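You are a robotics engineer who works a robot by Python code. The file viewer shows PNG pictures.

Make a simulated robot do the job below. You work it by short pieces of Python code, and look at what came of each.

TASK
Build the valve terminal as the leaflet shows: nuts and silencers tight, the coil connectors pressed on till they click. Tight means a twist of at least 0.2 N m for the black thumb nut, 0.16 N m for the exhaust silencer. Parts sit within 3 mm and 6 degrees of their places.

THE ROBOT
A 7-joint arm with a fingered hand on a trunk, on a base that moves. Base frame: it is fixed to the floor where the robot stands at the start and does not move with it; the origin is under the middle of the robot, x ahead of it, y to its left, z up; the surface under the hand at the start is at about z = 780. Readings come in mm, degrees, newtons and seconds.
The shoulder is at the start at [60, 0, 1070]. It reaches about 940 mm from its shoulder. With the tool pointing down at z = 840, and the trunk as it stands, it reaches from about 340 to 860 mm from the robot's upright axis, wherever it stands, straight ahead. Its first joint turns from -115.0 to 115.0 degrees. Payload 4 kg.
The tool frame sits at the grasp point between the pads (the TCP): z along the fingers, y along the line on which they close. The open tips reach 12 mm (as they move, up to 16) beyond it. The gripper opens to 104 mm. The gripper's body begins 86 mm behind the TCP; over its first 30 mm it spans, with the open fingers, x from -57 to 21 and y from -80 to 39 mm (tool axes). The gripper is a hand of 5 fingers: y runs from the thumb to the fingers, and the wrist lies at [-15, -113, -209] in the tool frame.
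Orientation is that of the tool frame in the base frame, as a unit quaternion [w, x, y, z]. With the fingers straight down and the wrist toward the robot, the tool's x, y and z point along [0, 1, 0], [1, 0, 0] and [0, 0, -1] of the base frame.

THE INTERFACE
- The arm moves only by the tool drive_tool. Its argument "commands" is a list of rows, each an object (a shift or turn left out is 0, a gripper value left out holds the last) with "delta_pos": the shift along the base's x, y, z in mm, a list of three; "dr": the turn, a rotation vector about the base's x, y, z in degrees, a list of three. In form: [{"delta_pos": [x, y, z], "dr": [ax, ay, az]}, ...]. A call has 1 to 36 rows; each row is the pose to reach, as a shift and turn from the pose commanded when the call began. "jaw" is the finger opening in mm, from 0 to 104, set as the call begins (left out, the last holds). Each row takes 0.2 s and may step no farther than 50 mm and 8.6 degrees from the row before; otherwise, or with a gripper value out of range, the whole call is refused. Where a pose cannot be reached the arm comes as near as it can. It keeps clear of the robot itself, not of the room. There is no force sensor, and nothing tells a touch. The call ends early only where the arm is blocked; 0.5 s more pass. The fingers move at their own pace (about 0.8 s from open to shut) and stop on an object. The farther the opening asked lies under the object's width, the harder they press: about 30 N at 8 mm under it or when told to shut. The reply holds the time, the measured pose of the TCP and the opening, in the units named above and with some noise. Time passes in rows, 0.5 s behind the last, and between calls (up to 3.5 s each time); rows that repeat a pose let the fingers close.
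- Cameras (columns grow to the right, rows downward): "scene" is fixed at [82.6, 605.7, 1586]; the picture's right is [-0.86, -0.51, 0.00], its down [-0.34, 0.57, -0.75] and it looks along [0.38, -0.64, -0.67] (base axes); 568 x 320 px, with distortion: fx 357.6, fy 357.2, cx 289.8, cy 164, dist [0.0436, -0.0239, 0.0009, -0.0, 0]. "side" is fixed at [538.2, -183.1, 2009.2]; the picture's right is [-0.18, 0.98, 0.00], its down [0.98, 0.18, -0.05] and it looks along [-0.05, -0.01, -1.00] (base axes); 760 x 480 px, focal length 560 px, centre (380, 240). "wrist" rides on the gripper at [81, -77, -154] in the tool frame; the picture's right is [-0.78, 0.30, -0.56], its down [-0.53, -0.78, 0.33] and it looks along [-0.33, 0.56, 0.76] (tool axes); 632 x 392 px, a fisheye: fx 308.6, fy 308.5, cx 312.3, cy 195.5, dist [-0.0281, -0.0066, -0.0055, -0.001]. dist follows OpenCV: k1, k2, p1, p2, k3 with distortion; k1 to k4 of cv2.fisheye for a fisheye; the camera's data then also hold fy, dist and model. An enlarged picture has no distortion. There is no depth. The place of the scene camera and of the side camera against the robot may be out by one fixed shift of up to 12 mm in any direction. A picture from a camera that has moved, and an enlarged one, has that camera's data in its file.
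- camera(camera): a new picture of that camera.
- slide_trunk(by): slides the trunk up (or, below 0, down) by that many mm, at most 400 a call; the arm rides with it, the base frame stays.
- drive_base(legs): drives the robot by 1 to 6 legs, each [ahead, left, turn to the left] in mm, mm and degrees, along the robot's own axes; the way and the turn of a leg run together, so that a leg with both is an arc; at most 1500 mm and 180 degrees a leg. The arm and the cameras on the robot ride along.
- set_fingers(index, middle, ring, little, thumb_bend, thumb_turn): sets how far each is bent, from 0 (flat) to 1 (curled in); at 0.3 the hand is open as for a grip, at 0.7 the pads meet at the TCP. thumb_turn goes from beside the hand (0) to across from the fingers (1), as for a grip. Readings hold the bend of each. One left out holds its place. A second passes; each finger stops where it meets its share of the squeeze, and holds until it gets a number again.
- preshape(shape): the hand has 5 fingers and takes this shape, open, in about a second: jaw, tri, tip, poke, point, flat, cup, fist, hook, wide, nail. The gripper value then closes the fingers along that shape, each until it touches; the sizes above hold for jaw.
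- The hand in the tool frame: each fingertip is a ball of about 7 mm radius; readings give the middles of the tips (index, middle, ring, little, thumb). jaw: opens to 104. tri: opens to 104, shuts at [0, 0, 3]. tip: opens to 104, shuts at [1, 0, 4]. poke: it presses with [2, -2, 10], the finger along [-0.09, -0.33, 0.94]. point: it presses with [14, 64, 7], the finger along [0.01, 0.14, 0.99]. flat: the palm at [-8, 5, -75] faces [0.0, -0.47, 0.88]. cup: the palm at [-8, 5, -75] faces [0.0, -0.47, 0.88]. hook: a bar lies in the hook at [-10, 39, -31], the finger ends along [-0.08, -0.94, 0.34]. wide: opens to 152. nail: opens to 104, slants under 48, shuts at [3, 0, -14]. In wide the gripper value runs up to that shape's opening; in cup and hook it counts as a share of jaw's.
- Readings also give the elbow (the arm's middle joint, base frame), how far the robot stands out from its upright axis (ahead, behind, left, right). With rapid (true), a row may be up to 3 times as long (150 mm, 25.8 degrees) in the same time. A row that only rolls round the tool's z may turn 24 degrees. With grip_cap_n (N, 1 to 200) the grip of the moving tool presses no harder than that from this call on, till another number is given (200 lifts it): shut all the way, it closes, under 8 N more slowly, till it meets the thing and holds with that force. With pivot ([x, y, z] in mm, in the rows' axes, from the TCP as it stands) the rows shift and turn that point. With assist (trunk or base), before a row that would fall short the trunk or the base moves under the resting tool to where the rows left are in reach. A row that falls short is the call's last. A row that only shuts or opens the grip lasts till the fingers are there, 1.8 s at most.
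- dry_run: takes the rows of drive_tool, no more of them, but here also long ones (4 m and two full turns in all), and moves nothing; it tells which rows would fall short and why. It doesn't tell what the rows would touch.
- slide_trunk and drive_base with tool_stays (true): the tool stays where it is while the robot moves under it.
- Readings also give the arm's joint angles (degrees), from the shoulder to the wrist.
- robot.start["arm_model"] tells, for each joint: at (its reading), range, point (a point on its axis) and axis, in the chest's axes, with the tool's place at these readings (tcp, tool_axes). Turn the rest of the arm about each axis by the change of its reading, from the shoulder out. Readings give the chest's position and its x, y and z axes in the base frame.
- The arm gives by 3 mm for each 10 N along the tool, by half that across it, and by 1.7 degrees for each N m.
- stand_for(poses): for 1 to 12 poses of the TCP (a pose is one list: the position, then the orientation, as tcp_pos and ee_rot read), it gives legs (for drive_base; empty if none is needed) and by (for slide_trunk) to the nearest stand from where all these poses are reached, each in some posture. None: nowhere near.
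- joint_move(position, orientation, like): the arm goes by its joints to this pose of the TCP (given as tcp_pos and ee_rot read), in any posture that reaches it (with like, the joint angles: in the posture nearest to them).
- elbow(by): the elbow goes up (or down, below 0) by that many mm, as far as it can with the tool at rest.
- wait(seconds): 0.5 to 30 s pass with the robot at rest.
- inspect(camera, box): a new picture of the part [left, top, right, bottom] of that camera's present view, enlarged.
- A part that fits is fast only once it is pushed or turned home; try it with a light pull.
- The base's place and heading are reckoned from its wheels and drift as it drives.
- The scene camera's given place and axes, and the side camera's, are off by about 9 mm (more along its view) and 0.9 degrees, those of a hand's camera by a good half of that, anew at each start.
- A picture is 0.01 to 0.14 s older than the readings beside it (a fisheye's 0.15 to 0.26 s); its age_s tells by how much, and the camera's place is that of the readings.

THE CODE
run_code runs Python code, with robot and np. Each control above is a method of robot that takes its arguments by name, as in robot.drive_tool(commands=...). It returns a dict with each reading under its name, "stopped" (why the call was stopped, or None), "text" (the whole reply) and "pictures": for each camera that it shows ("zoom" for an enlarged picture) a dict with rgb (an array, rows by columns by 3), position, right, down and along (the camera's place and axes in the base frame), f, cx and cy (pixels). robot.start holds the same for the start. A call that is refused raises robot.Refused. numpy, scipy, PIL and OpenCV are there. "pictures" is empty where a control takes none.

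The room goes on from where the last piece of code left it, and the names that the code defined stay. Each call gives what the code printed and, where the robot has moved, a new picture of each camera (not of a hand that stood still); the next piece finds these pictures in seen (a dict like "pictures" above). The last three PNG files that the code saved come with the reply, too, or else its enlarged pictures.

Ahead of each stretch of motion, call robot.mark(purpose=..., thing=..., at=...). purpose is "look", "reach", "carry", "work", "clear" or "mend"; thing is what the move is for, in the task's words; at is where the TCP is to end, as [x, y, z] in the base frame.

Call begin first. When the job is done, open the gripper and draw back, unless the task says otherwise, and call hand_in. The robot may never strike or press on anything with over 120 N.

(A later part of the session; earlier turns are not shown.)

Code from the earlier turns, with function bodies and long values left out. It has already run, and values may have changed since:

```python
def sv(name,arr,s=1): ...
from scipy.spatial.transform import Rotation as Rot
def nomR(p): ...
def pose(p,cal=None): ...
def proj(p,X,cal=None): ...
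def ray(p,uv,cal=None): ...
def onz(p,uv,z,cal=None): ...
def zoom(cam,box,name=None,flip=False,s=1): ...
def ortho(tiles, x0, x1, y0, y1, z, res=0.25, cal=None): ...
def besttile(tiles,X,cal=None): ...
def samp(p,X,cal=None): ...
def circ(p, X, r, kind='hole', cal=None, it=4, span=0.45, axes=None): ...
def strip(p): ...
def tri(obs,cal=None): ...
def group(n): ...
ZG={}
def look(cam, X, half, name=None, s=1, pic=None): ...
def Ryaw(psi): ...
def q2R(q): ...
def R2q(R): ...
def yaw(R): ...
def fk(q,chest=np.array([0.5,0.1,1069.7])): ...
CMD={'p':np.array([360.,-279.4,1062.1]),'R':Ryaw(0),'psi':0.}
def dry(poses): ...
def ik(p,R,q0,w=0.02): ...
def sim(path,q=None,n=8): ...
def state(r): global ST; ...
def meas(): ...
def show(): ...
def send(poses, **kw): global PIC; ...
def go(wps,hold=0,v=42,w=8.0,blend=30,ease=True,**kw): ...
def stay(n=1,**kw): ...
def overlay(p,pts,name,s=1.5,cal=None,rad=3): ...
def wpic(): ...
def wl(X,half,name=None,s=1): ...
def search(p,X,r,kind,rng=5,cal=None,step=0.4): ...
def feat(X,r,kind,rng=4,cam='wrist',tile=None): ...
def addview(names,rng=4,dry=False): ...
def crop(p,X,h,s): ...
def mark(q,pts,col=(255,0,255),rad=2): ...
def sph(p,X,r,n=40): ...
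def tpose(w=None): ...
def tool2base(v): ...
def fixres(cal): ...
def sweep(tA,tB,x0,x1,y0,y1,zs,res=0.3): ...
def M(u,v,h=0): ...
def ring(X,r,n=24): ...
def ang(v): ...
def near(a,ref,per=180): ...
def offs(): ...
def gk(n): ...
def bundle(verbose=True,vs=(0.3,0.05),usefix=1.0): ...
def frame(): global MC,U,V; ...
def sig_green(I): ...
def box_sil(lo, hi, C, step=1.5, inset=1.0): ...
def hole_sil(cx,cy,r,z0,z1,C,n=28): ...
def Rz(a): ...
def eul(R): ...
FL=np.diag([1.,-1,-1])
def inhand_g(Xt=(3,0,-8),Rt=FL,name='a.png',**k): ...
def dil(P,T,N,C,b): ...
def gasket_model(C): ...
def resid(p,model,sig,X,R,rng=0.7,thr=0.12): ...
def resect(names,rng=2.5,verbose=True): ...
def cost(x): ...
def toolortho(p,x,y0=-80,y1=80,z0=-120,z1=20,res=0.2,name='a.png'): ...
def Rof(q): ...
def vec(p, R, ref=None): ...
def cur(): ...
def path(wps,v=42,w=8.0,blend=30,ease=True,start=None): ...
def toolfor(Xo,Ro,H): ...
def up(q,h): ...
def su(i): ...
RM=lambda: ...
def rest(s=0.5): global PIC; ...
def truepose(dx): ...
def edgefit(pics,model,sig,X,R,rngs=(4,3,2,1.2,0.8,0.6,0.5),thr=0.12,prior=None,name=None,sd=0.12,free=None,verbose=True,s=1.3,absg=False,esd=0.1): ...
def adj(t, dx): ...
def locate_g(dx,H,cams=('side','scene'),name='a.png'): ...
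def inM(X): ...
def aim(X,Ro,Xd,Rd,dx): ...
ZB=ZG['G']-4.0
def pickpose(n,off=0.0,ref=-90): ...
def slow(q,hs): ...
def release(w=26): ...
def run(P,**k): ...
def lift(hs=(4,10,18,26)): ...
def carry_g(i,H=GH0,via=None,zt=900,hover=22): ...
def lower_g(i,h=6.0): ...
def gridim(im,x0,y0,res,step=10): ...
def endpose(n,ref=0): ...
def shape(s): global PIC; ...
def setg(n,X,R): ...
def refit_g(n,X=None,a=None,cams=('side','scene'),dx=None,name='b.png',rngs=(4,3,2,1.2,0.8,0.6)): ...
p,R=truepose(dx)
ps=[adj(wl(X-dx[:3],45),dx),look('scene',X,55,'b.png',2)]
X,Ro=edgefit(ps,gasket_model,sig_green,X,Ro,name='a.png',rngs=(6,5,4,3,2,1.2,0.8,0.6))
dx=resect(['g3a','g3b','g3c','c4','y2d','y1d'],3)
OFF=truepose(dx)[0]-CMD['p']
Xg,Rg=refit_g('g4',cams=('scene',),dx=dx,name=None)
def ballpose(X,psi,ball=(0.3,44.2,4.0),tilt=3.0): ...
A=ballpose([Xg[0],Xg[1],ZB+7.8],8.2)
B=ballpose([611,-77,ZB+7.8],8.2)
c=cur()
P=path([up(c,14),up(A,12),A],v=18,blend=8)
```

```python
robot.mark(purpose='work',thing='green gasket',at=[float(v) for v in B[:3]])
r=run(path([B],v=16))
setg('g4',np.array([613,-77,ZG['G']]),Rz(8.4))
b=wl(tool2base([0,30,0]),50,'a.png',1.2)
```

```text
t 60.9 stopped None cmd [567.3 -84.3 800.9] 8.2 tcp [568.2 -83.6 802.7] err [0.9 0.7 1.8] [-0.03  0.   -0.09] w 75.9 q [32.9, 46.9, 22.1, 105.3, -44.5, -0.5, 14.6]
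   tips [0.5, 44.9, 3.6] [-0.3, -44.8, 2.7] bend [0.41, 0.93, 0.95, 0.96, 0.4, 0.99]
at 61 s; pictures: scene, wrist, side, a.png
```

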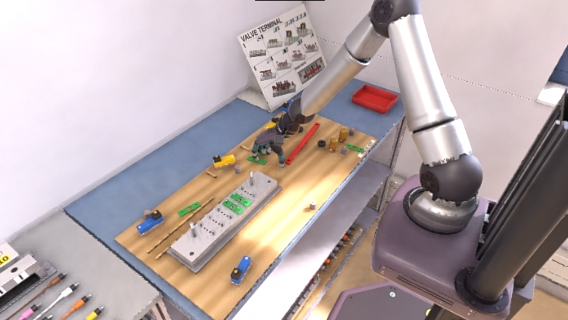

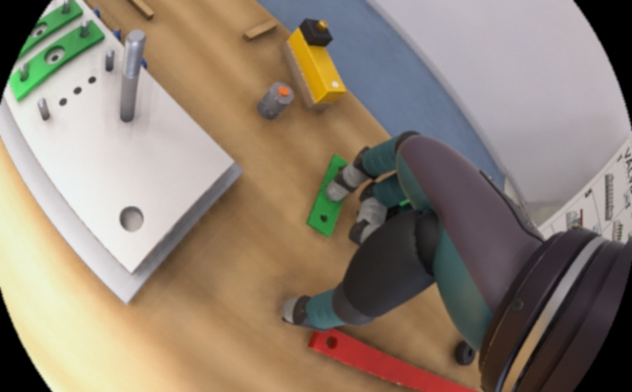

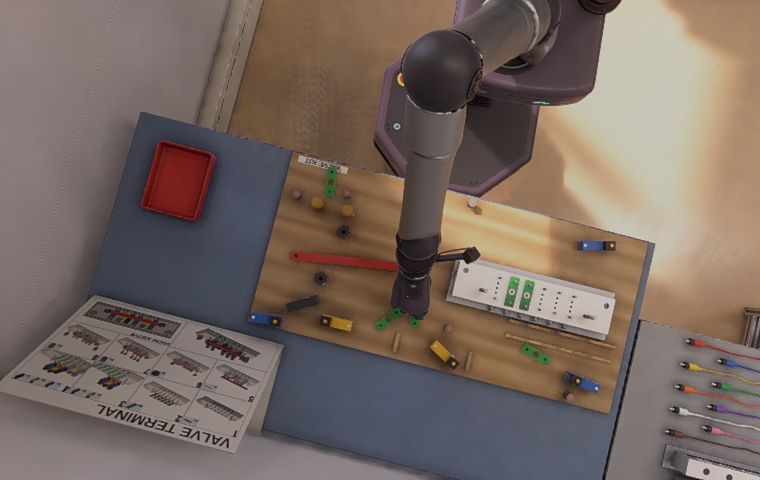

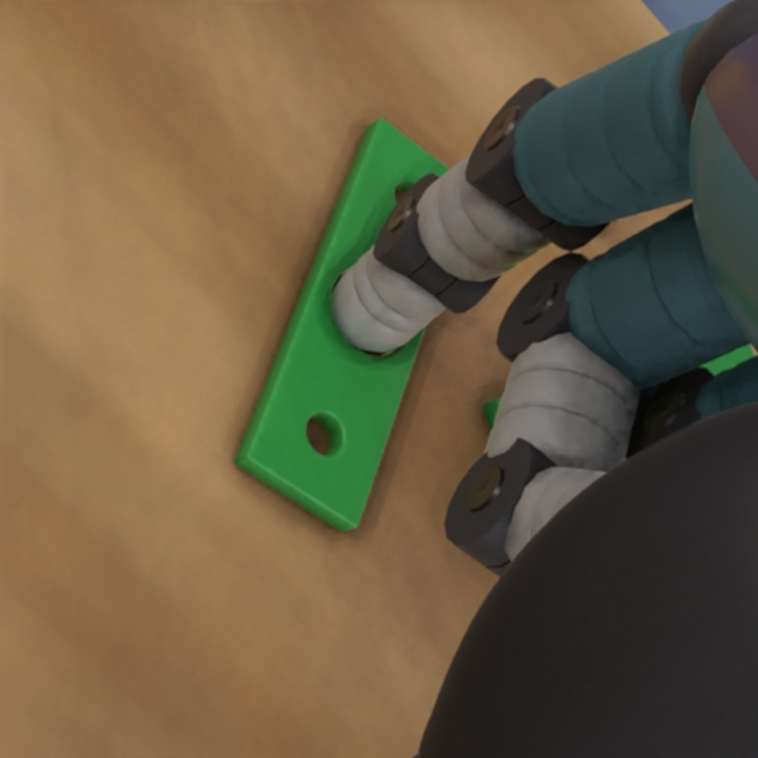

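```python
OFF=np.array([0.,0.,-0.3]);g=gk('g5')[0]
TB=(-0.2,-44.8,2.7)
A=ballpose([g[0]+1.2,g[1],ZB+9.3],0,TB,-3);A[:3]-=OFF
B=ballpose([g[0]+35,g[1]-2,ZB+9.3],0,TB,-3);B[:3]-=OFF
c=cur();robot.mark(purpose='reach',thing='green gasket',at=[float(v) for v in A[:3]])
r=run(path([up(c,80),(A[0]-20,100,890,2,0,0),up(A,70),A],blend=45))
b=wl(tool2base([0,-30,0]),45,'a.png',1.2);c_=look('scene',g,45,'b.png',2)
```

```text
t 64.2 stopped None cmd [700.2 192.9 800.8] 0.0 tcp [699.6 196.1 804.6] err [-0.6  3.2  3.8] [-0.    0.41  0.16] w 75.0 q [-21.9, 58.1, -4.5, 76.6, -50.3, 12.0, 67.2]
   tips [0.5, 44.9, 3.6] [0.0, -46.1, 3.1] bend [0.41, 0.93, 0.95, 0.96, 0.4, 0.99]
at 64 s; pictures: scene, wrist, side, a.png, b.png
```

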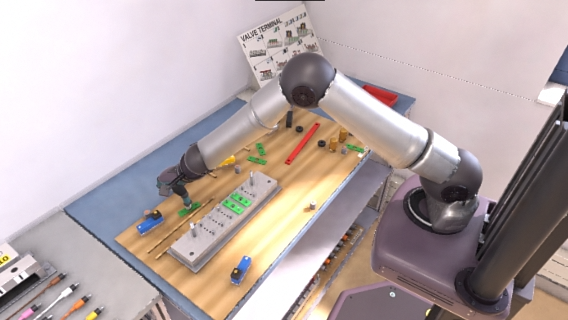

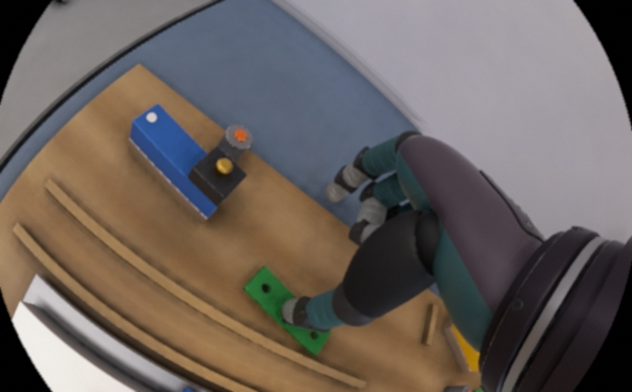

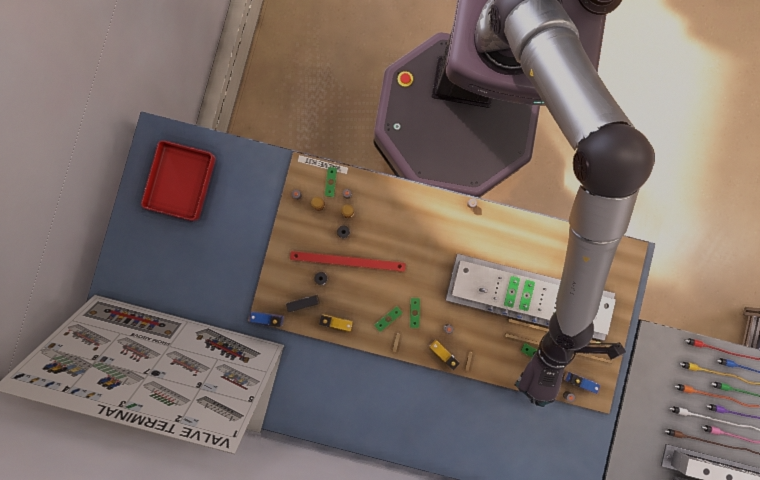

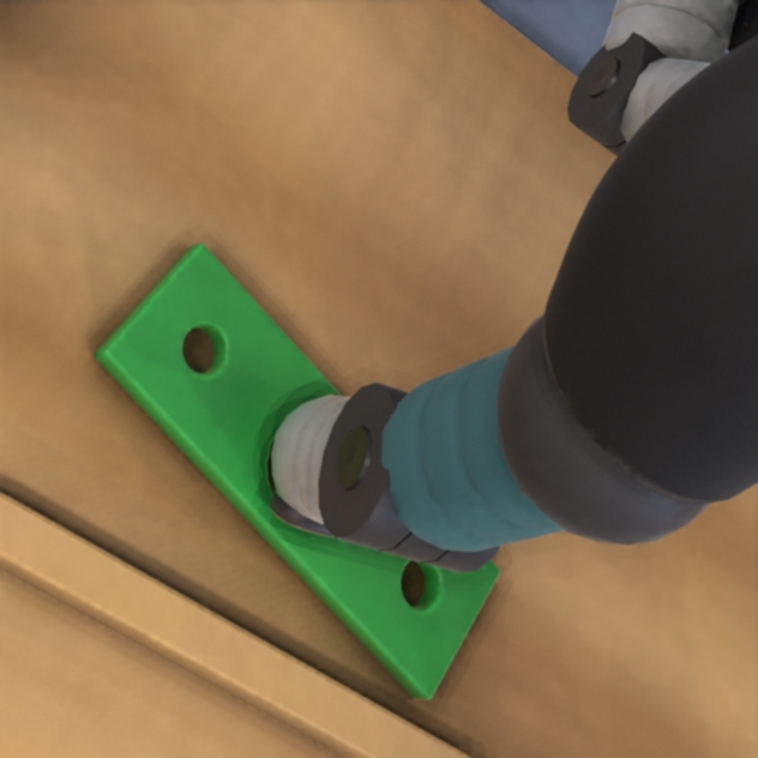

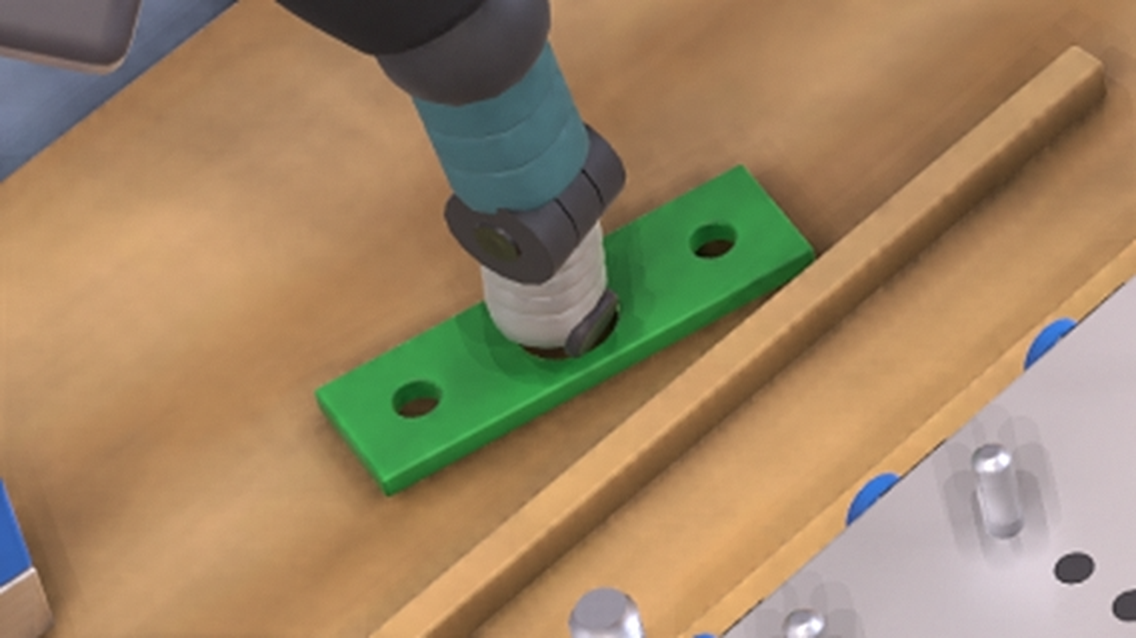

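```python
robot.mark(purpose='work',thing='green gasket',at=[float(v) for v in B[:3]])
r=run(path([up(B,0.7)],v=14))
c=cur();robot.mark(purpose='reach',thing='green gasket',at=[688,192,830])
r=run(path([up(c,18),(690,191,832,-19,0,0)],v=25,blend=12))
shape('nail')
dx=resect(['c5','b2d','sB'],3);print(truepose(dx)[0]-CMD['p'])
Xg,Rg=refit_g('g5',g+[33,-2,0],70.7,cams=('scene',),dx=dx,rngs=(6,4,3,2,1.2,0.8,0.6))
refit_g('g4',cams=('side','scene'),name=None);refit_g('g3',cams=('side','scene'),name=None);refit_g('g6',cams=('side','scene'),name=None)
```

```text
t 65.8 stopped None cmd [734.  190.9 801.5] 0.0 tcp [733.6 193.7 802.1] err [-0.4  2.8  0.6] [-0.17  0.25  0.16] w 72.5 q [-16.6, 62.0, 2.3, 68.2, -49.8, 16.7, 60.9]
   tips [0.5, 44.9, 3.6] [1.6, -44.5, 2.1] bend [0.41, 0.93, 0.95, 0.96, 0.42, 0.99]
t 68.4 stopped None cmd [690. 191. 832.] -19.0 tcp [690.7 191.7 833.1] err [0.7 0.7 1.1] [-0.29  0.21 -0.12] w 72.5 q [-25.0, 55.8, -4.1, 73.7, -45.4, 29.9, 78.6]
   tips [0.5, 44.9, 3.6] [-0.2, -45.5, 2.7] bend [0.41, 0.93, 0.95, 0.96, 0.42, 0.99]
t 69.3 stopped None cmd [690. 191. 832.] -19.0 tcp [690.7 191.5 833.1] err [0.7 0.5 1.1] [-0.29  0.21 -0.12] w 97.3 q [-25.0, 55.8, -4.1, 73.7, -45.4, 29.9, 78.6]
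   tips [0.2, 57.4, 3.0] [-0.3, -59.3, 2.5] bend [0.31, 0.93, 0.95, 0.96, 0.33, 0.97]
[[0.2, 57.4, 3.0], [-9.0, -4.0, -46.9], [-25.0, -7.0, -56.3], [-37.2, -8.1, -62.3], [-0.3, -59.3, 2.5]]
resect ['c5', 'b2d'] true-reported [-1.49  1.78 -0.25 -0.01 -0.    0.04] rms 0.004
[ 0.22902098  0.11302182 -0.19749997]
fit [('scene', 140, 190, 0.055), ('wrist', 197, 197, 0.023)] e [0.   0.06] sd [0.03 0.03 0.07]
g5 [687.09 191.84 790.13] [67.69  0.    0.  ]
fit [('side', 130, 130, 0.035), ('scene', 182, 182, 0.077)] e [ 0.06 -0.04] sd [0.04 0.02 0.08]
g4 [611.04 -78.16 790.13] [8.22 0.   0.  ]
fit [('side', 113, 113, 0.035), ('scene', 180, 181, 0.083)] e [ 0.07 -0.04] sd [0.04 0.03 0.07]
g3 [ 633.46 -132.21  790.13] [-40.43   0.     0.  ]
fit [('side', 182, 182, 0.059), ('scene', 168, 178, 0.1)] e [ 0.05 -0.05] sd [0.04 0.02 0.08]
g6 [ 362.23 -306.    790.13] [3.73 0.   0.  ]
at 69 s; pictures: scene, wrist, side, b.png
```

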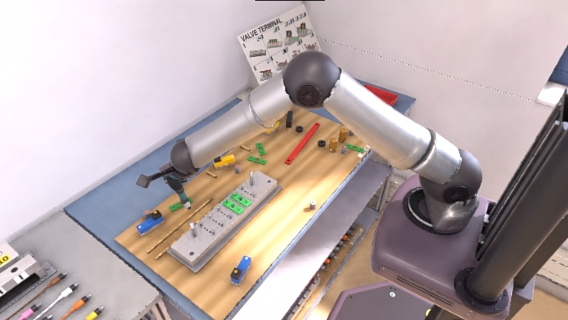

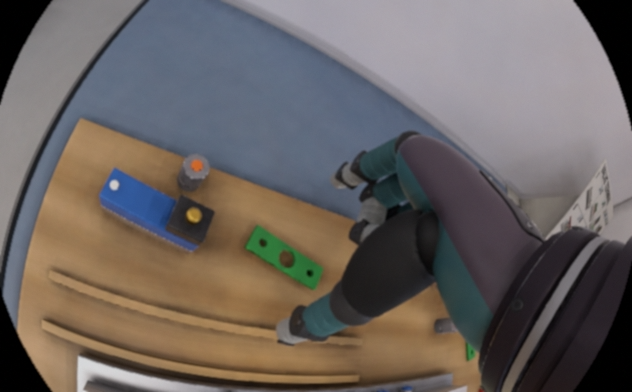

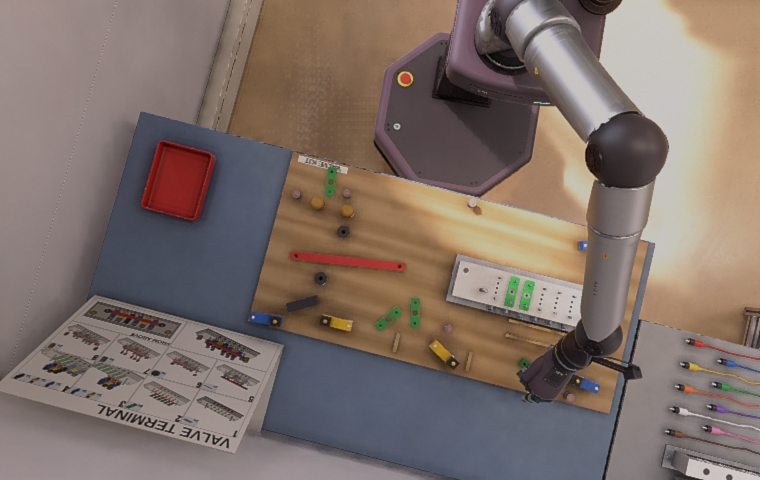

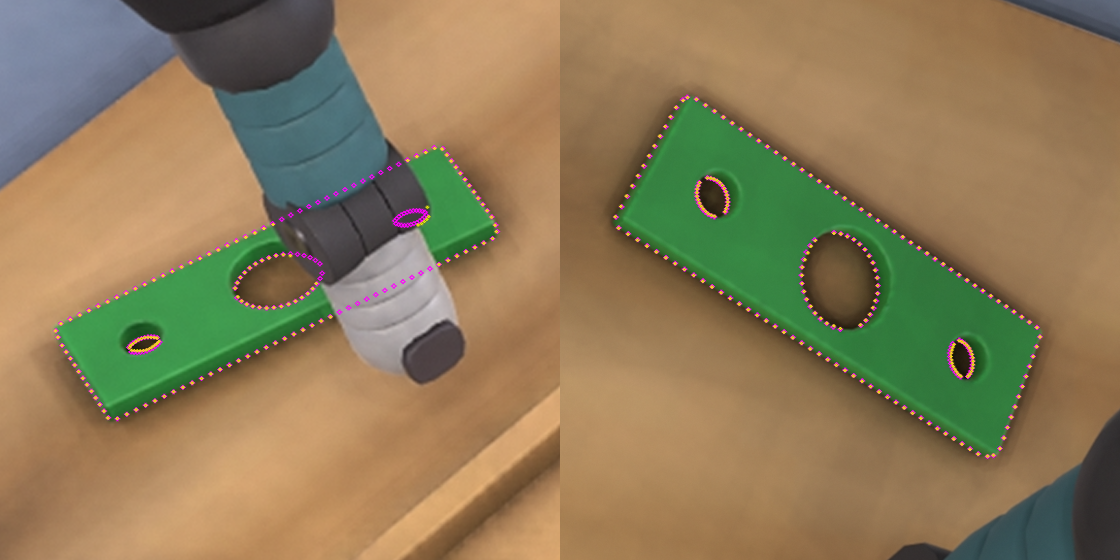

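```python
q=pickpose('g5',ref=-20);q[2]-=1.3
robot.mark(purpose='reach',thing='green gasket',at=[float(v) for v in q[:3]])
r=run(path([up(q,30),up(q,4)],v=14,blend=8)+slow(q,(1.5,0)),jaw=30)
r=stay(4,jaw=0,grip_cap_n=5)
dx=resect(['c5','b2d'],3);print(truepose(dx)[0]-CMD['p'])
GH=inhand_g(np.array([3.2,-1.5,-9.]),FL)
```

```text
t 71.8 stopped None cmd [686.9 188.7 778.4] -22.3 tcp [687.5 191.6 781.3] err [0.6 2.9 2.9] [-0.25 -0.03  0.13] w 30.5 q [-28.2, 62.0, -8.7, 72.5, -45.9, 27.1, 86.0]
   tips [2.7, 21.8, -13.5] [2.4, -23.2, -14.8] bend [0.7, 0.93, 0.95, 0.96, 0.5, 1.0]
t 73.5 stopped None cmd [686.9 188.7 778.4] -22.3 tcp [687.1 191.7 781.6] err [0.2 3.  3.2] [-0.22  0.13  0.13] w 15.4 q [-28.1, 62.0, -8.6, 72.5, -45.8, 27.2, 85.9]
   tips [2.6, 14.7, -13.4] [3.0, -16.0, -15.6] bend [0.73, 0.97, 0.99, 1.0, 0.5, 1.0]
resect ['c5', 'b2d'] true-reported [-1.04  0.52  0.43 -0.03 -0.04  0.15] rms 0.02
[-0.05470794  0.91875946  1.49981567]
fit [('wrist', 149, 193, 0.028)] e [0.02] sd [0.28 0.55 0.83 0.73 0.46 0.34]
in hand [  2.43  -1.34 -10.64] yaw,pitch,roll [ 0.19 -0.09 -0.03]
at 73 s; pictures: scene, wrist, side, a.png
```

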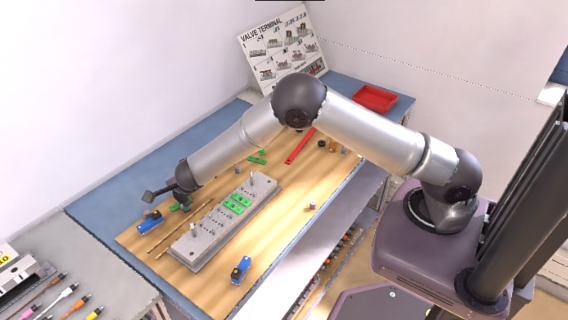

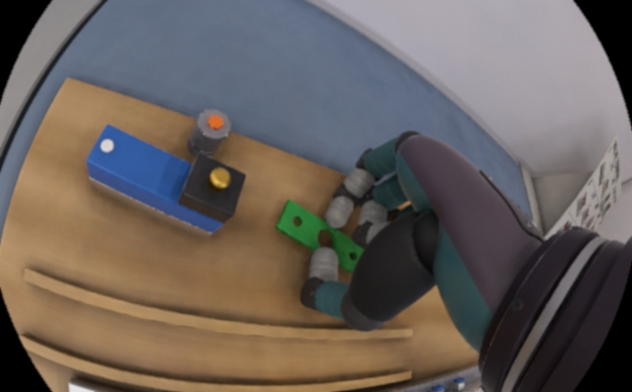

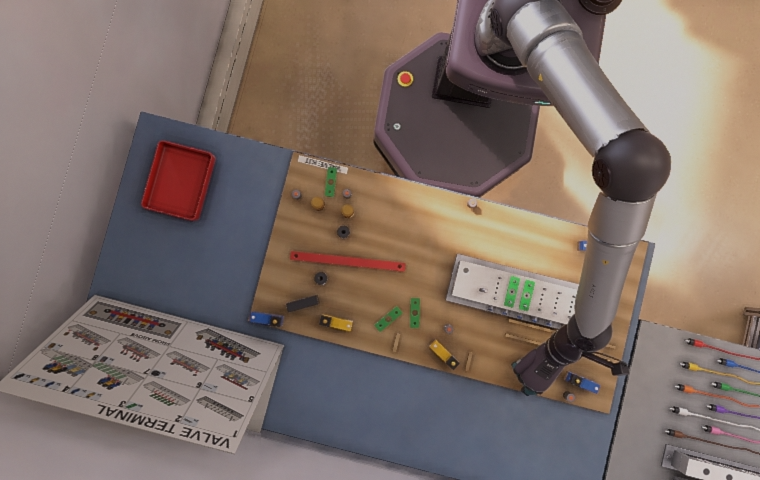

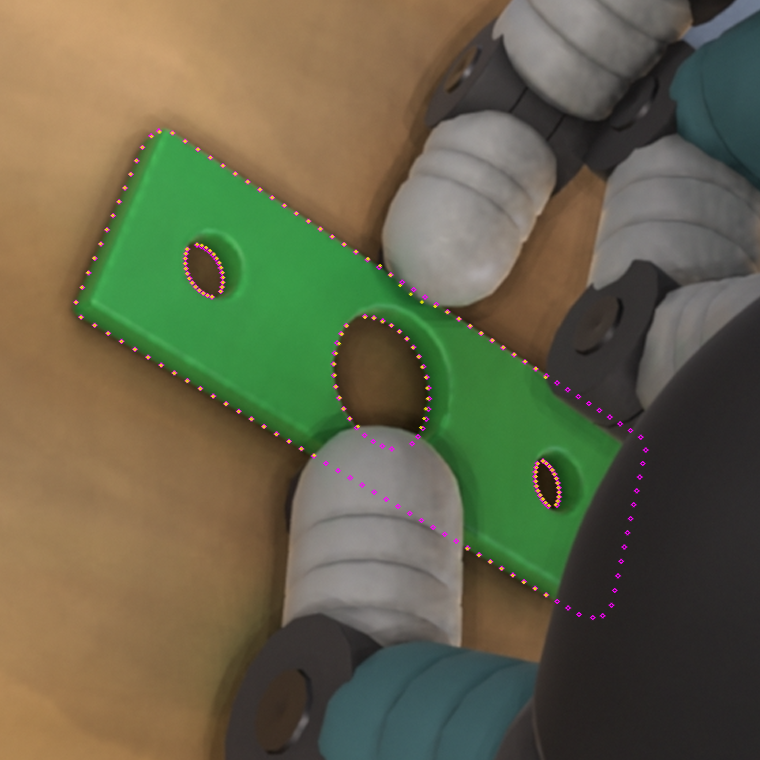

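```python
GH0=(np.array([3.4,-1.8,-8.9]),FL@Rot.from_euler('ZYX',[2.0,9.0,-1.0],degrees=True).as_matrix())
q=vec(*toolfor(M(su(3),0,22),RM(),GH0));c=cur()
r=carry_g(3,GH0,via=[(c[0]-15,c[1],852,c[3]-10,0,0),(q[0]+15,q[1],856,*q[3:])])
dx=resect(['h01','h02','h11','h21','h40','h41','h42','h50','h51','h52'],3)
X,Ro,GH=locate_g(dx,GH0)
```

```text
t 77.6 stopped None cmd [533.9 174.8 835.1] -96.5 tcp [534.5 176.1 836.5] err [0.6 1.3 1.4] [-0.02 -0.05  0.15] w 14.6 q [-44.3, 52.6, -16.8, 82.9, -21.2, 64.6, 143.7]
   tips [3.7, 14.3, -13.8] [3.0, -16.0, -15.6] bend [0.73, 1.0, 1.0, 1.0, 0.5, 1.0]
resect ['h01', 'h02', 'h11', 'h21', 'h41', 'h42', 'h50', 'h51', 'h52'] true-reported [ 1.95 -0.88 -0.14  0.07  0.01 -0.16] rms 0.019
fit [('wrist', 136, 197, 0.079)] e [-0.1] sd [0.33 0.41 0.94 0.79 0.9  0.45]
wrist only [14.28 -0.97 20.42] [-2.59 -3.23 -4.06]
fit [('wrist', 136, 197, 0.182), ('side', 88, 197, 0.075), ('scene', 87, 196, 0.076)] e [-0.08 -0.09 -0.07] sd [0.04 0.05 0.07 0.57 0.21 0.14]
u,v,h [15.52 -0.62 22.7 ] ypr [-1.91 -5.67 -2.78] in hand [ 2.09 -1.89 -9.41] [ 0.28  3.16 -4.04]
at 78 s; pictures: scene, wrist, side, a.png
```

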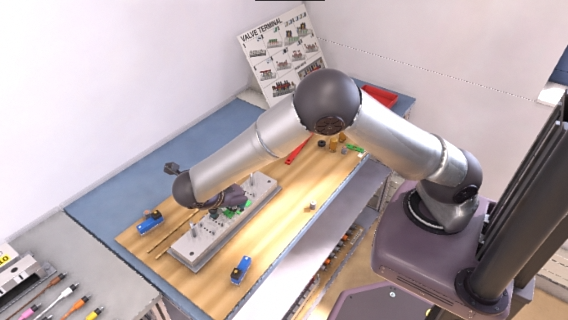

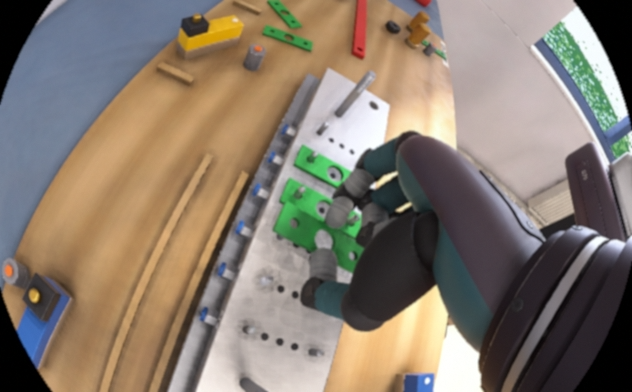

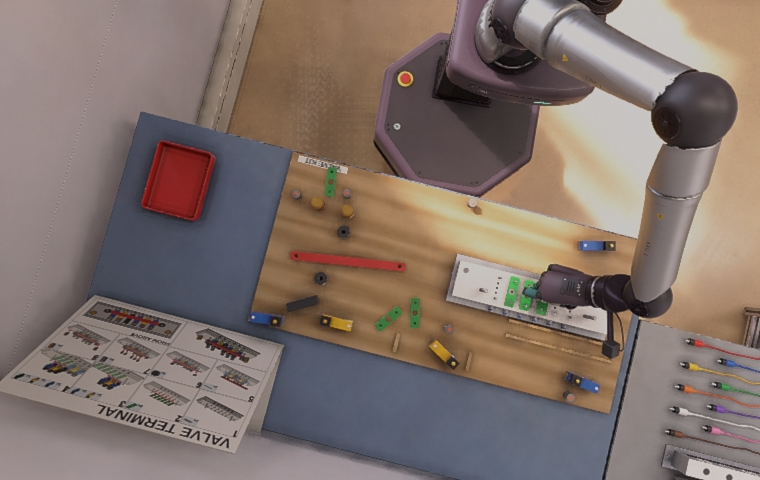

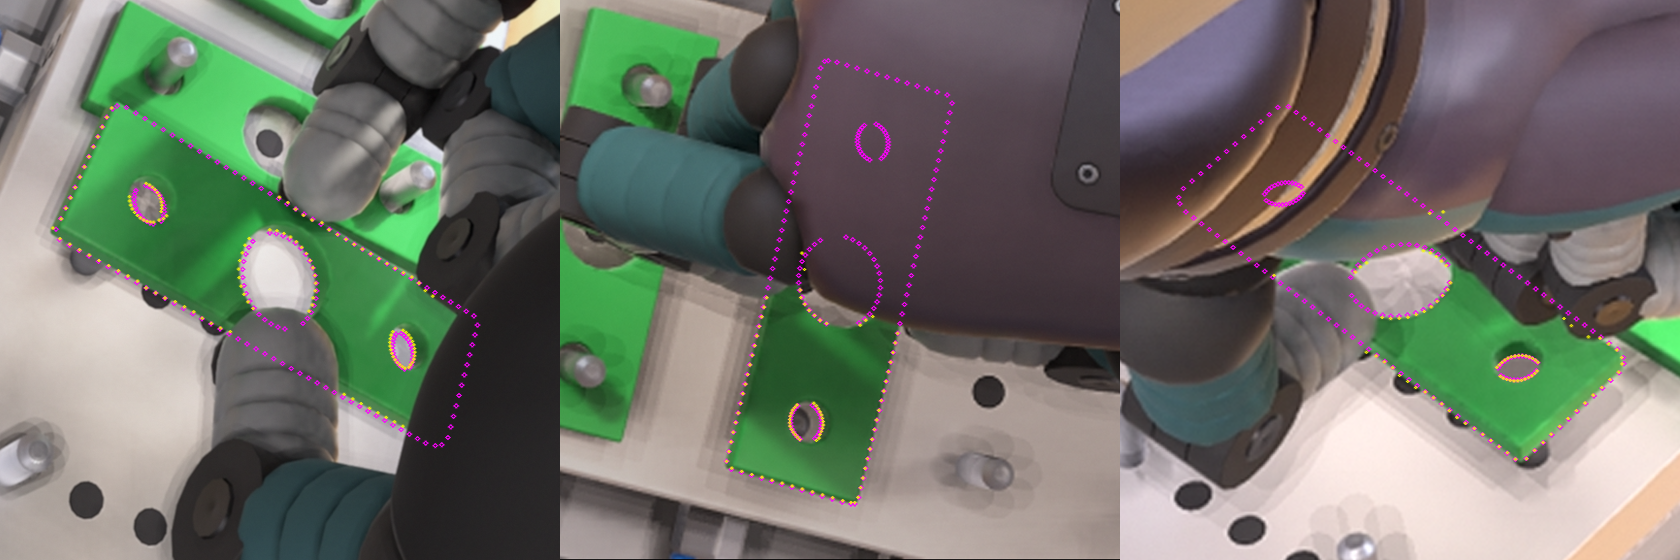

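```python
dx=resect(['h01','h02','h11','h21','h40','h41','h42','h50','h51','h52'],3)
X,Ro,GH=locate_g(dx,GH,name=None)
def lower_g(i,h=6.0,keep=0.3):
    e=eul(RM().T@Ro);Rd=RM()@Rot.from_euler('ZYX',[0,keep*e[1],keep*e[2]],degrees=True).as_matrix()
    q=aim(X,Ro,M(su(i),0,h),Rd,dx);robot.mark(purpose='carry',thing='green gasket',at=[float(v) for v in q[:3]])
    hs=[x-h for x in(21,19,17.5,15,12,9) if x>h+1.4]+[1.0,0]
    return run(slow(q,hs))
r=lower_g(3)
dx=resect(['h01','h02','h11','h21','h40','h41','h42','h50','h51','h52'],3)
X,Ro,GH=locate_g(dx,GH)
```

```text
resect ['h01', 'h02', 'h11', 'h21', 'h41', 'h42', 'h50', 'h51', 'h52'] true-reported [ 1.95 -0.88 -0.14  0.07  0.01 -0.16] rms 0.019
fit [('wrist', 136, 197, 0.079)] e [-0.1] sd [0.33 0.42 0.95 0.79 0.9  0.45]
wrist only [14.28 -0.97 20.44] [-2.6  -3.23 -4.04]
fit [('wrist', 138, 197, 0.169), ('side', 88, 197, 0.06), ('scene', 87, 196, 0.079)] e [-0.11 -0.09 -0.06] sd [0.04 0.05 0.07 0.56 0.2  0.14]
u,v,h [15.48 -0.56 22.64] ypr [-1.85 -5.71 -2.87] in hand [ 2.14 -1.85 -9.34] [ 0.34  3.13 -4.13]
t 79.5 stopped None cmd [533.9 175.6 818.4] -94.7 tcp [534.  176.  820.2] err [0.1 0.4 1.8] [ 0.    0.05 -0.23] w 14.7 q [-41.5, 53.8, -14.7, 81.8, -19.6, 63.8, 139.0]
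   tips [3.7, 14.3, -13.8] [3.0, -16.0, -15.6] bend [0.73, 1.0, 1.0, 1.0, 0.5, 1.0]
resect ['h01', 'h02', 'h11', 'h42', 'h50', 'h51', 'h52'] true-reported [-0.43 -0.38 -0.67 -0.   -0.    0.1 ] rms 0.015
fit [('wrist', 131, 196, 0.039)] e [-0.1] sd [0.45 0.46 1.11 0.84 1.01 0.45]
wrist only [16.87 -0.34  7.8 ] [-0.24 -0.29 -0.09]
fit [('wrist', 134, 197, 0.052), ('side', 62, 195, 0.049), ('scene', 113, 191, 0.097)] e [-0.07 -0.03 -0.06] sd [0.04 0.04 0.07 0.46 0.19 0.11]
u,v,h [16.47 -0.68  6.88] ypr [-0.4   0.16 -0.35] in hand [ 2.83 -1.72 -9.45] [-0.11  4.95 -3.63]
at 79 s; pictures: scene, wrist, side, a.png
```

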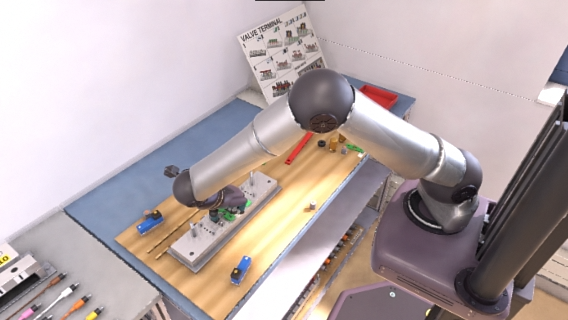

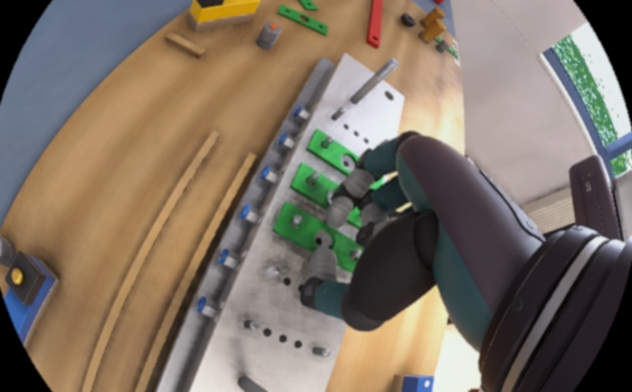

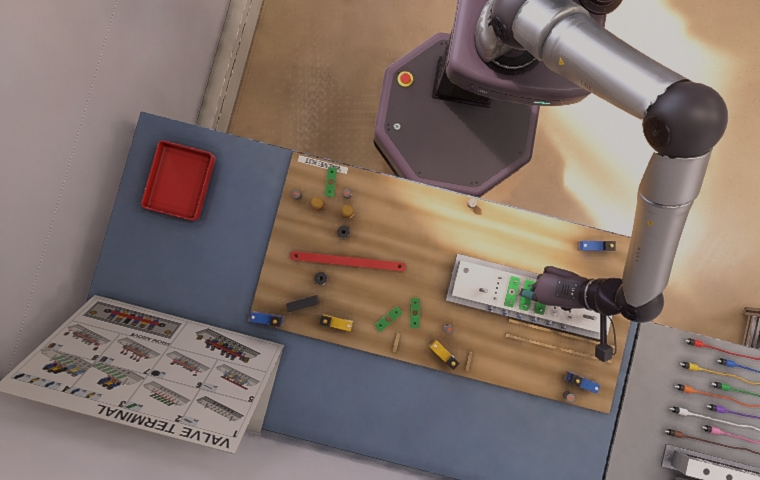

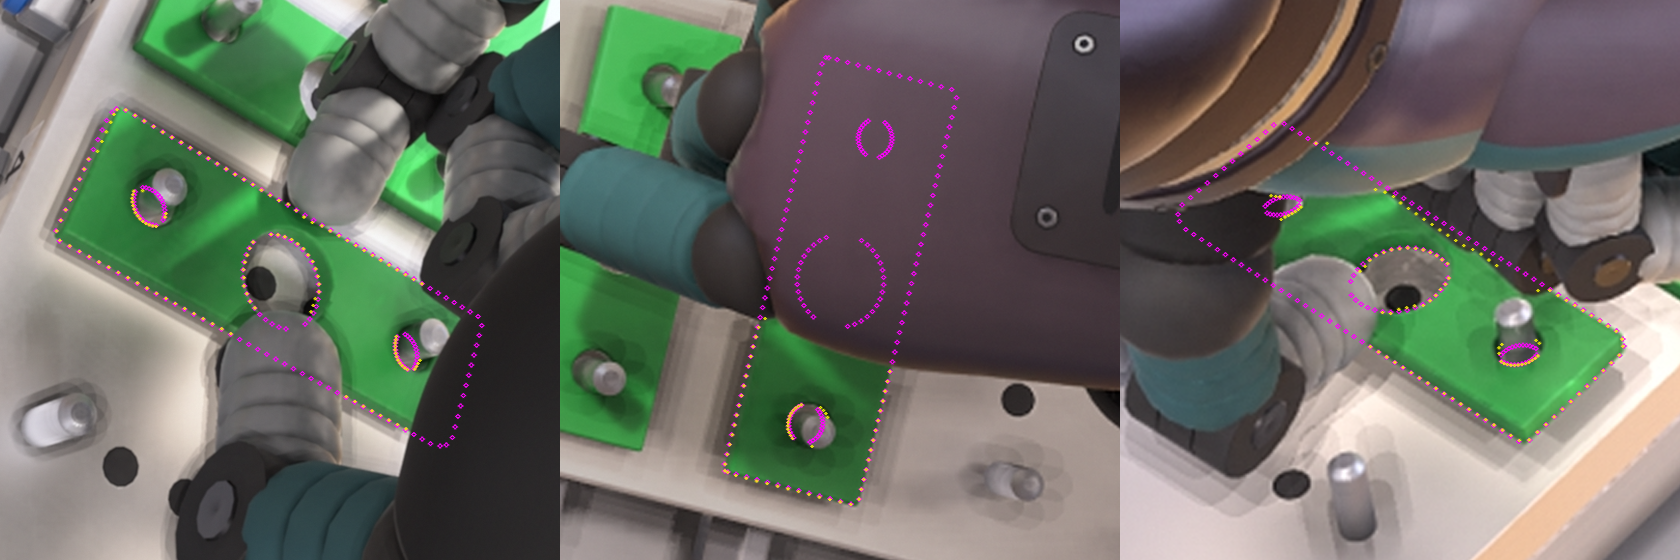

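```python
robot.mark(purpose='clear',thing='green gasket',at=[float(v) for v in up(cur(),80)[:3]])
release(25)
def pickpose(n,off=0.0,ref=-90):
    c,a=gk(n);psi=near(a+90,ref);t=c-Ryaw(psi)@[3.0+off,-1.0,0];t[2]=ZG['G']-11.7
    return np.array([*t,psi,0,0])
q=pickpose('g3',7,-120);c=cur()
rr=robot.dry_run(commands=[dict(delta_pos=[float(v) for v in up(q,h)[:3]-CMD['p']],dr=[float(v) for v in np.degrees(Rot.from_matrix(Rof(q)@CMD['R'].T).as_rotvec())]) for h in(100,0)]);print(rr['text'])
robot.mark(purpose='reach',thing='green gasket',at=[float(v) for v in q[:3]])
r=run(path([up(c,85),(q[0]-10,q[1]+60,895,q[3]+6,0,0),up(q,50),up(q,4)],blend=40)+slow(q,(1.5,0)),jaw=29)
b=wl(tool2base([0,0,-10]),50,'a.png',1.2)
```

```text
t 80.8 stopped None cmd [533.9 175.6 818.4] -94.7 tcp [534.7 177.6 820.5] err [0.8 2.  2.1] [ 0.    0.05 -0.23] w 24.1 q [-41.6, 53.9, -14.8, 81.8, -19.6, 63.8, 139.0]
   tips [2.3, 17.9, -14.6] [3.4, -21.0, -14.4] bend [0.72, 1.0, 1.0, 1.0, 0.5, 1.0]
every row is in reach
fingertips at the last pose, as now bent (base frame): [[616.0, -141.0, 794.0], [620.0, -118.0, 837.0], [610.0, -105.0, 844.0], [602.0, -98.0, 849.0], [641.0, -111.0, 794.0]]
t 84.5 stopped None cmd [ 625.2 -126.5  778.4] -130.4 tcp [ 625.4 -126.4  781.8] err [0.2 0.1 3.4] [0.01 0.36 0.08] w 29.8 q [-6.2, 73.3, -21.1, 50.9, -9.1, 80.4, 129.3]
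   tips [2.0, 22.2, -13.8] [1.6, -23.4, -15.2] bend [0.71, 0.93, 0.95, 0.96, 0.5, 1.0]
at 85 s; pictures: scene, wrist, side, a.png
```

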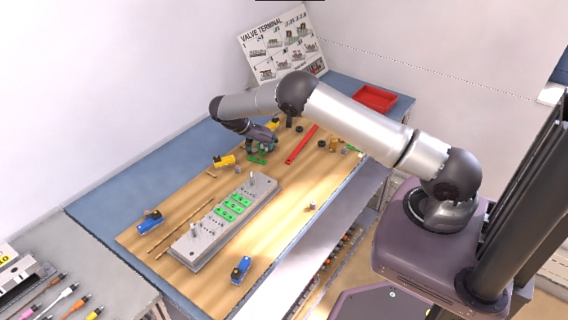

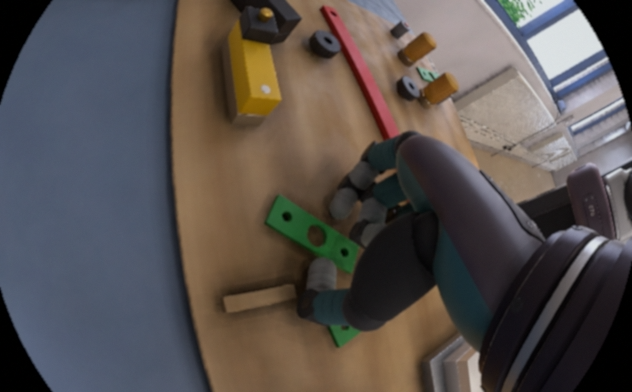

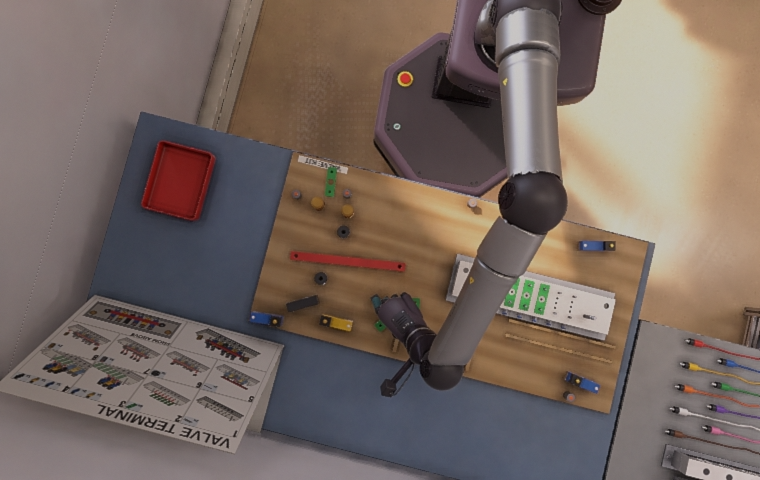

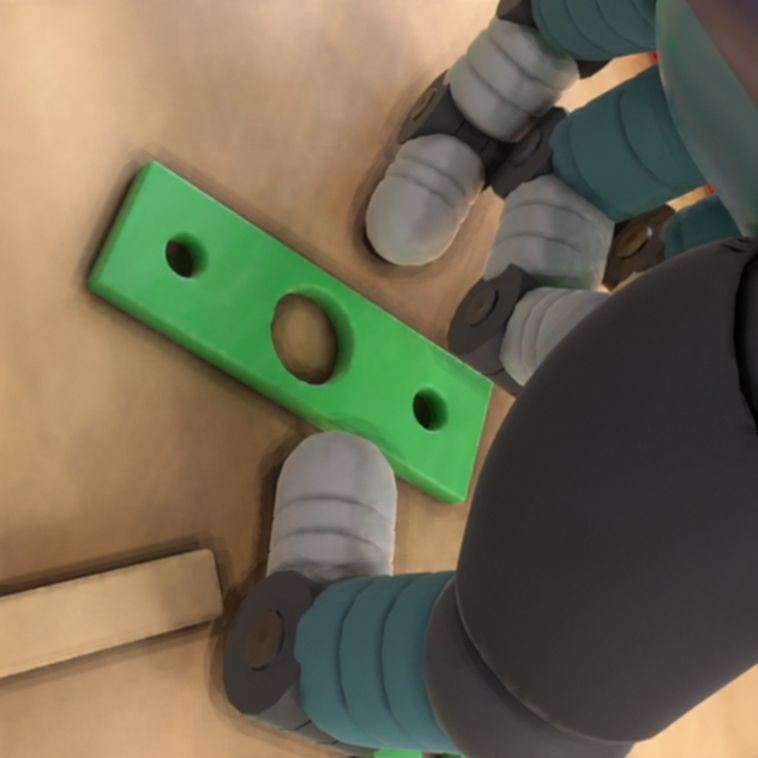

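```python
r=stay(4,jaw=0,grip_cap_n=5)
robot.mark(purpose='carry',thing='green gasket',at=[float(v) for v in M(su(0),-7,14)])
P,s=lift((4,10,18,26,34));r=run(P)
GH=inhand_g(np.array([10,-1.5,-8.]),FL@Rot.from_euler('y',6,degrees=True).as_matrix(),rngs=(6,4,3,2,1.2,0.8,0.6,0.5))
```

```text
t 86.4 stopped None cmd [ 625.2 -126.5  778.4] -130.4 tcp [ 625.7 -125.1  781.9] err [0.5 1.4 3.5] [0.01 0.36 0.08] w 15.4 q [-6.2, 73.2, -21.1, 50.9, -9.1, 80.4, 129.3]
   tips [3.8, 14.0, -14.3] [2.7, -17.0, -14.0] bend [0.73, 0.99, 1.0, 1.0, 0.5, 1.0]
t 87.9 stopped None cmd [ 625.2 -126.5  812.4] -130.4 tcp [ 624.6 -126.   814.2] err [-0.6  0.5  1.8] [0.05 0.47 0.08] w 14.6 q [-6.6, 69.8, -21.7, 52.0, -9.3, 82.5, 128.0]
   tips [3.6, 14.1, -13.3] [3.0, -16.0, -15.3] bend [0.73, 1.0, 1.0, 1.0, 0.5, 1.0]
fit [('wrist', 182, 196, 0.036)] e [-0.1] sd [0.42 0.09 0.63 0.37 0.7  0.27]
in hand [10.76 -1.8  -8.93] yaw,pitch,roll [ 0.89  4.63 -1.34]
at 88 s; pictures: scene, wrist, side, a.png
```

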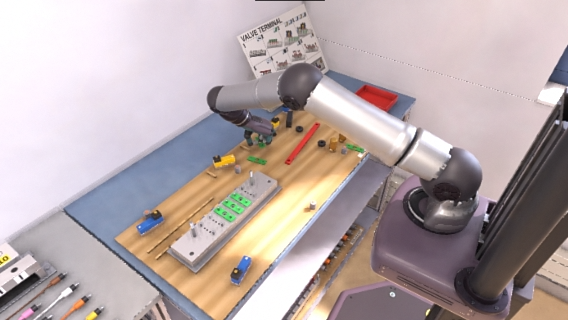

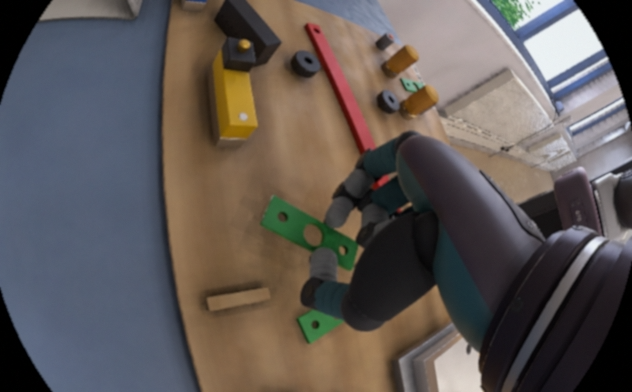

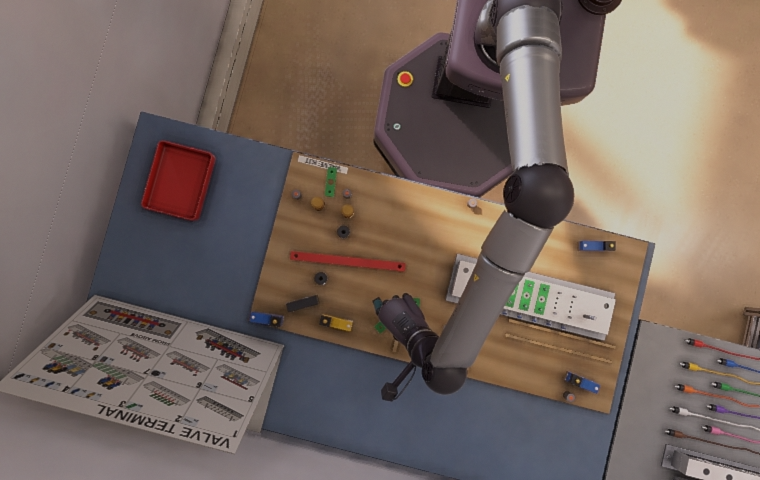

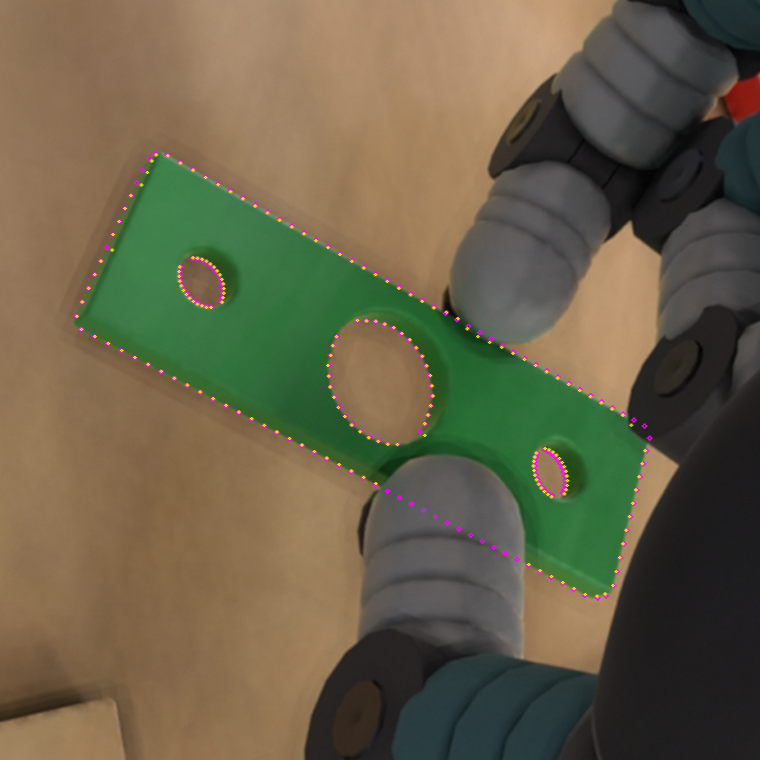

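```python
def carry2(i,H,zt=893,hover=22):
    q=vec(*toolfor(M(su(i),0,hover),RM(),H));c=cur()
    robot.mark(purpose='carry',thing='green gasket',at=[float(v) for v in q[:3]])
    Q=path([(c[0]+0.1*(q[0]-c[0]),c[1]+0.1*(q[1]-c[1]),zt,c[3]+0.15*(q[3]-c[3]),0,0),(q[0],q[1],zt+8,*q[3:]),q],v=38,blend=28);return run(Q+[Q[-1]])
GH1=(GH[0],FL@Rot.from_euler('ZYX',[1.0,6.0,-1.3],degrees=True).as_matrix())
r=carry2(0,GH1)
dx=resect(['h11','h21','h31','h40','h41','h42','sA','c4','y2d'],3)
X,Ro,GH=locate_g(dx,GH1)
```

```text
t 91.1 stopped None cmd [518.8  79.8 834.4] -95.5 tcp [518.8  81.8 835.7] err [0.  2.  1.3] [-0.08  0.19 -0.04] w 14.5 q [-37.4, 47.0, -18.5, 95.1, -24.4, 55.6, 137.3]
   tips [3.6, 14.1, -13.3] [3.0, -16.0, -15.3] bend [0.73, 1.0, 1.0, 1.0, 0.5, 1.0]
resect ['h11', 'h21', 'c4', 'y2d'] true-reported [ 1.67  0.18 -0.21 -0.01  0.04 -0.03] rms 0.037
fit [('wrist', 182, 197, 0.046)] e [-0.13] sd [0.18 0.24 0.53 0.53 0.58 0.27]
wrist only [-80.19  -1.17  20.22] [-0.29  3.05 -0.66]
fit [('wrist', 182, 197, 0.064), ('side', 96, 191, 0.063), ('scene', 103, 185, 0.104)] e [-0.15 -0.17 -0.05] sd [0.04 0.03 0.05 0.4  0.15 0.1 ]
u,v,h [-79.97  -0.95  20.76] ypr [-0.2   2.97 -0.43] in hand [10.86 -1.89 -8.07] [ 0.89  8.72 -1.65]
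at 91 s; pictures: scene, wrist, side, a.png
```

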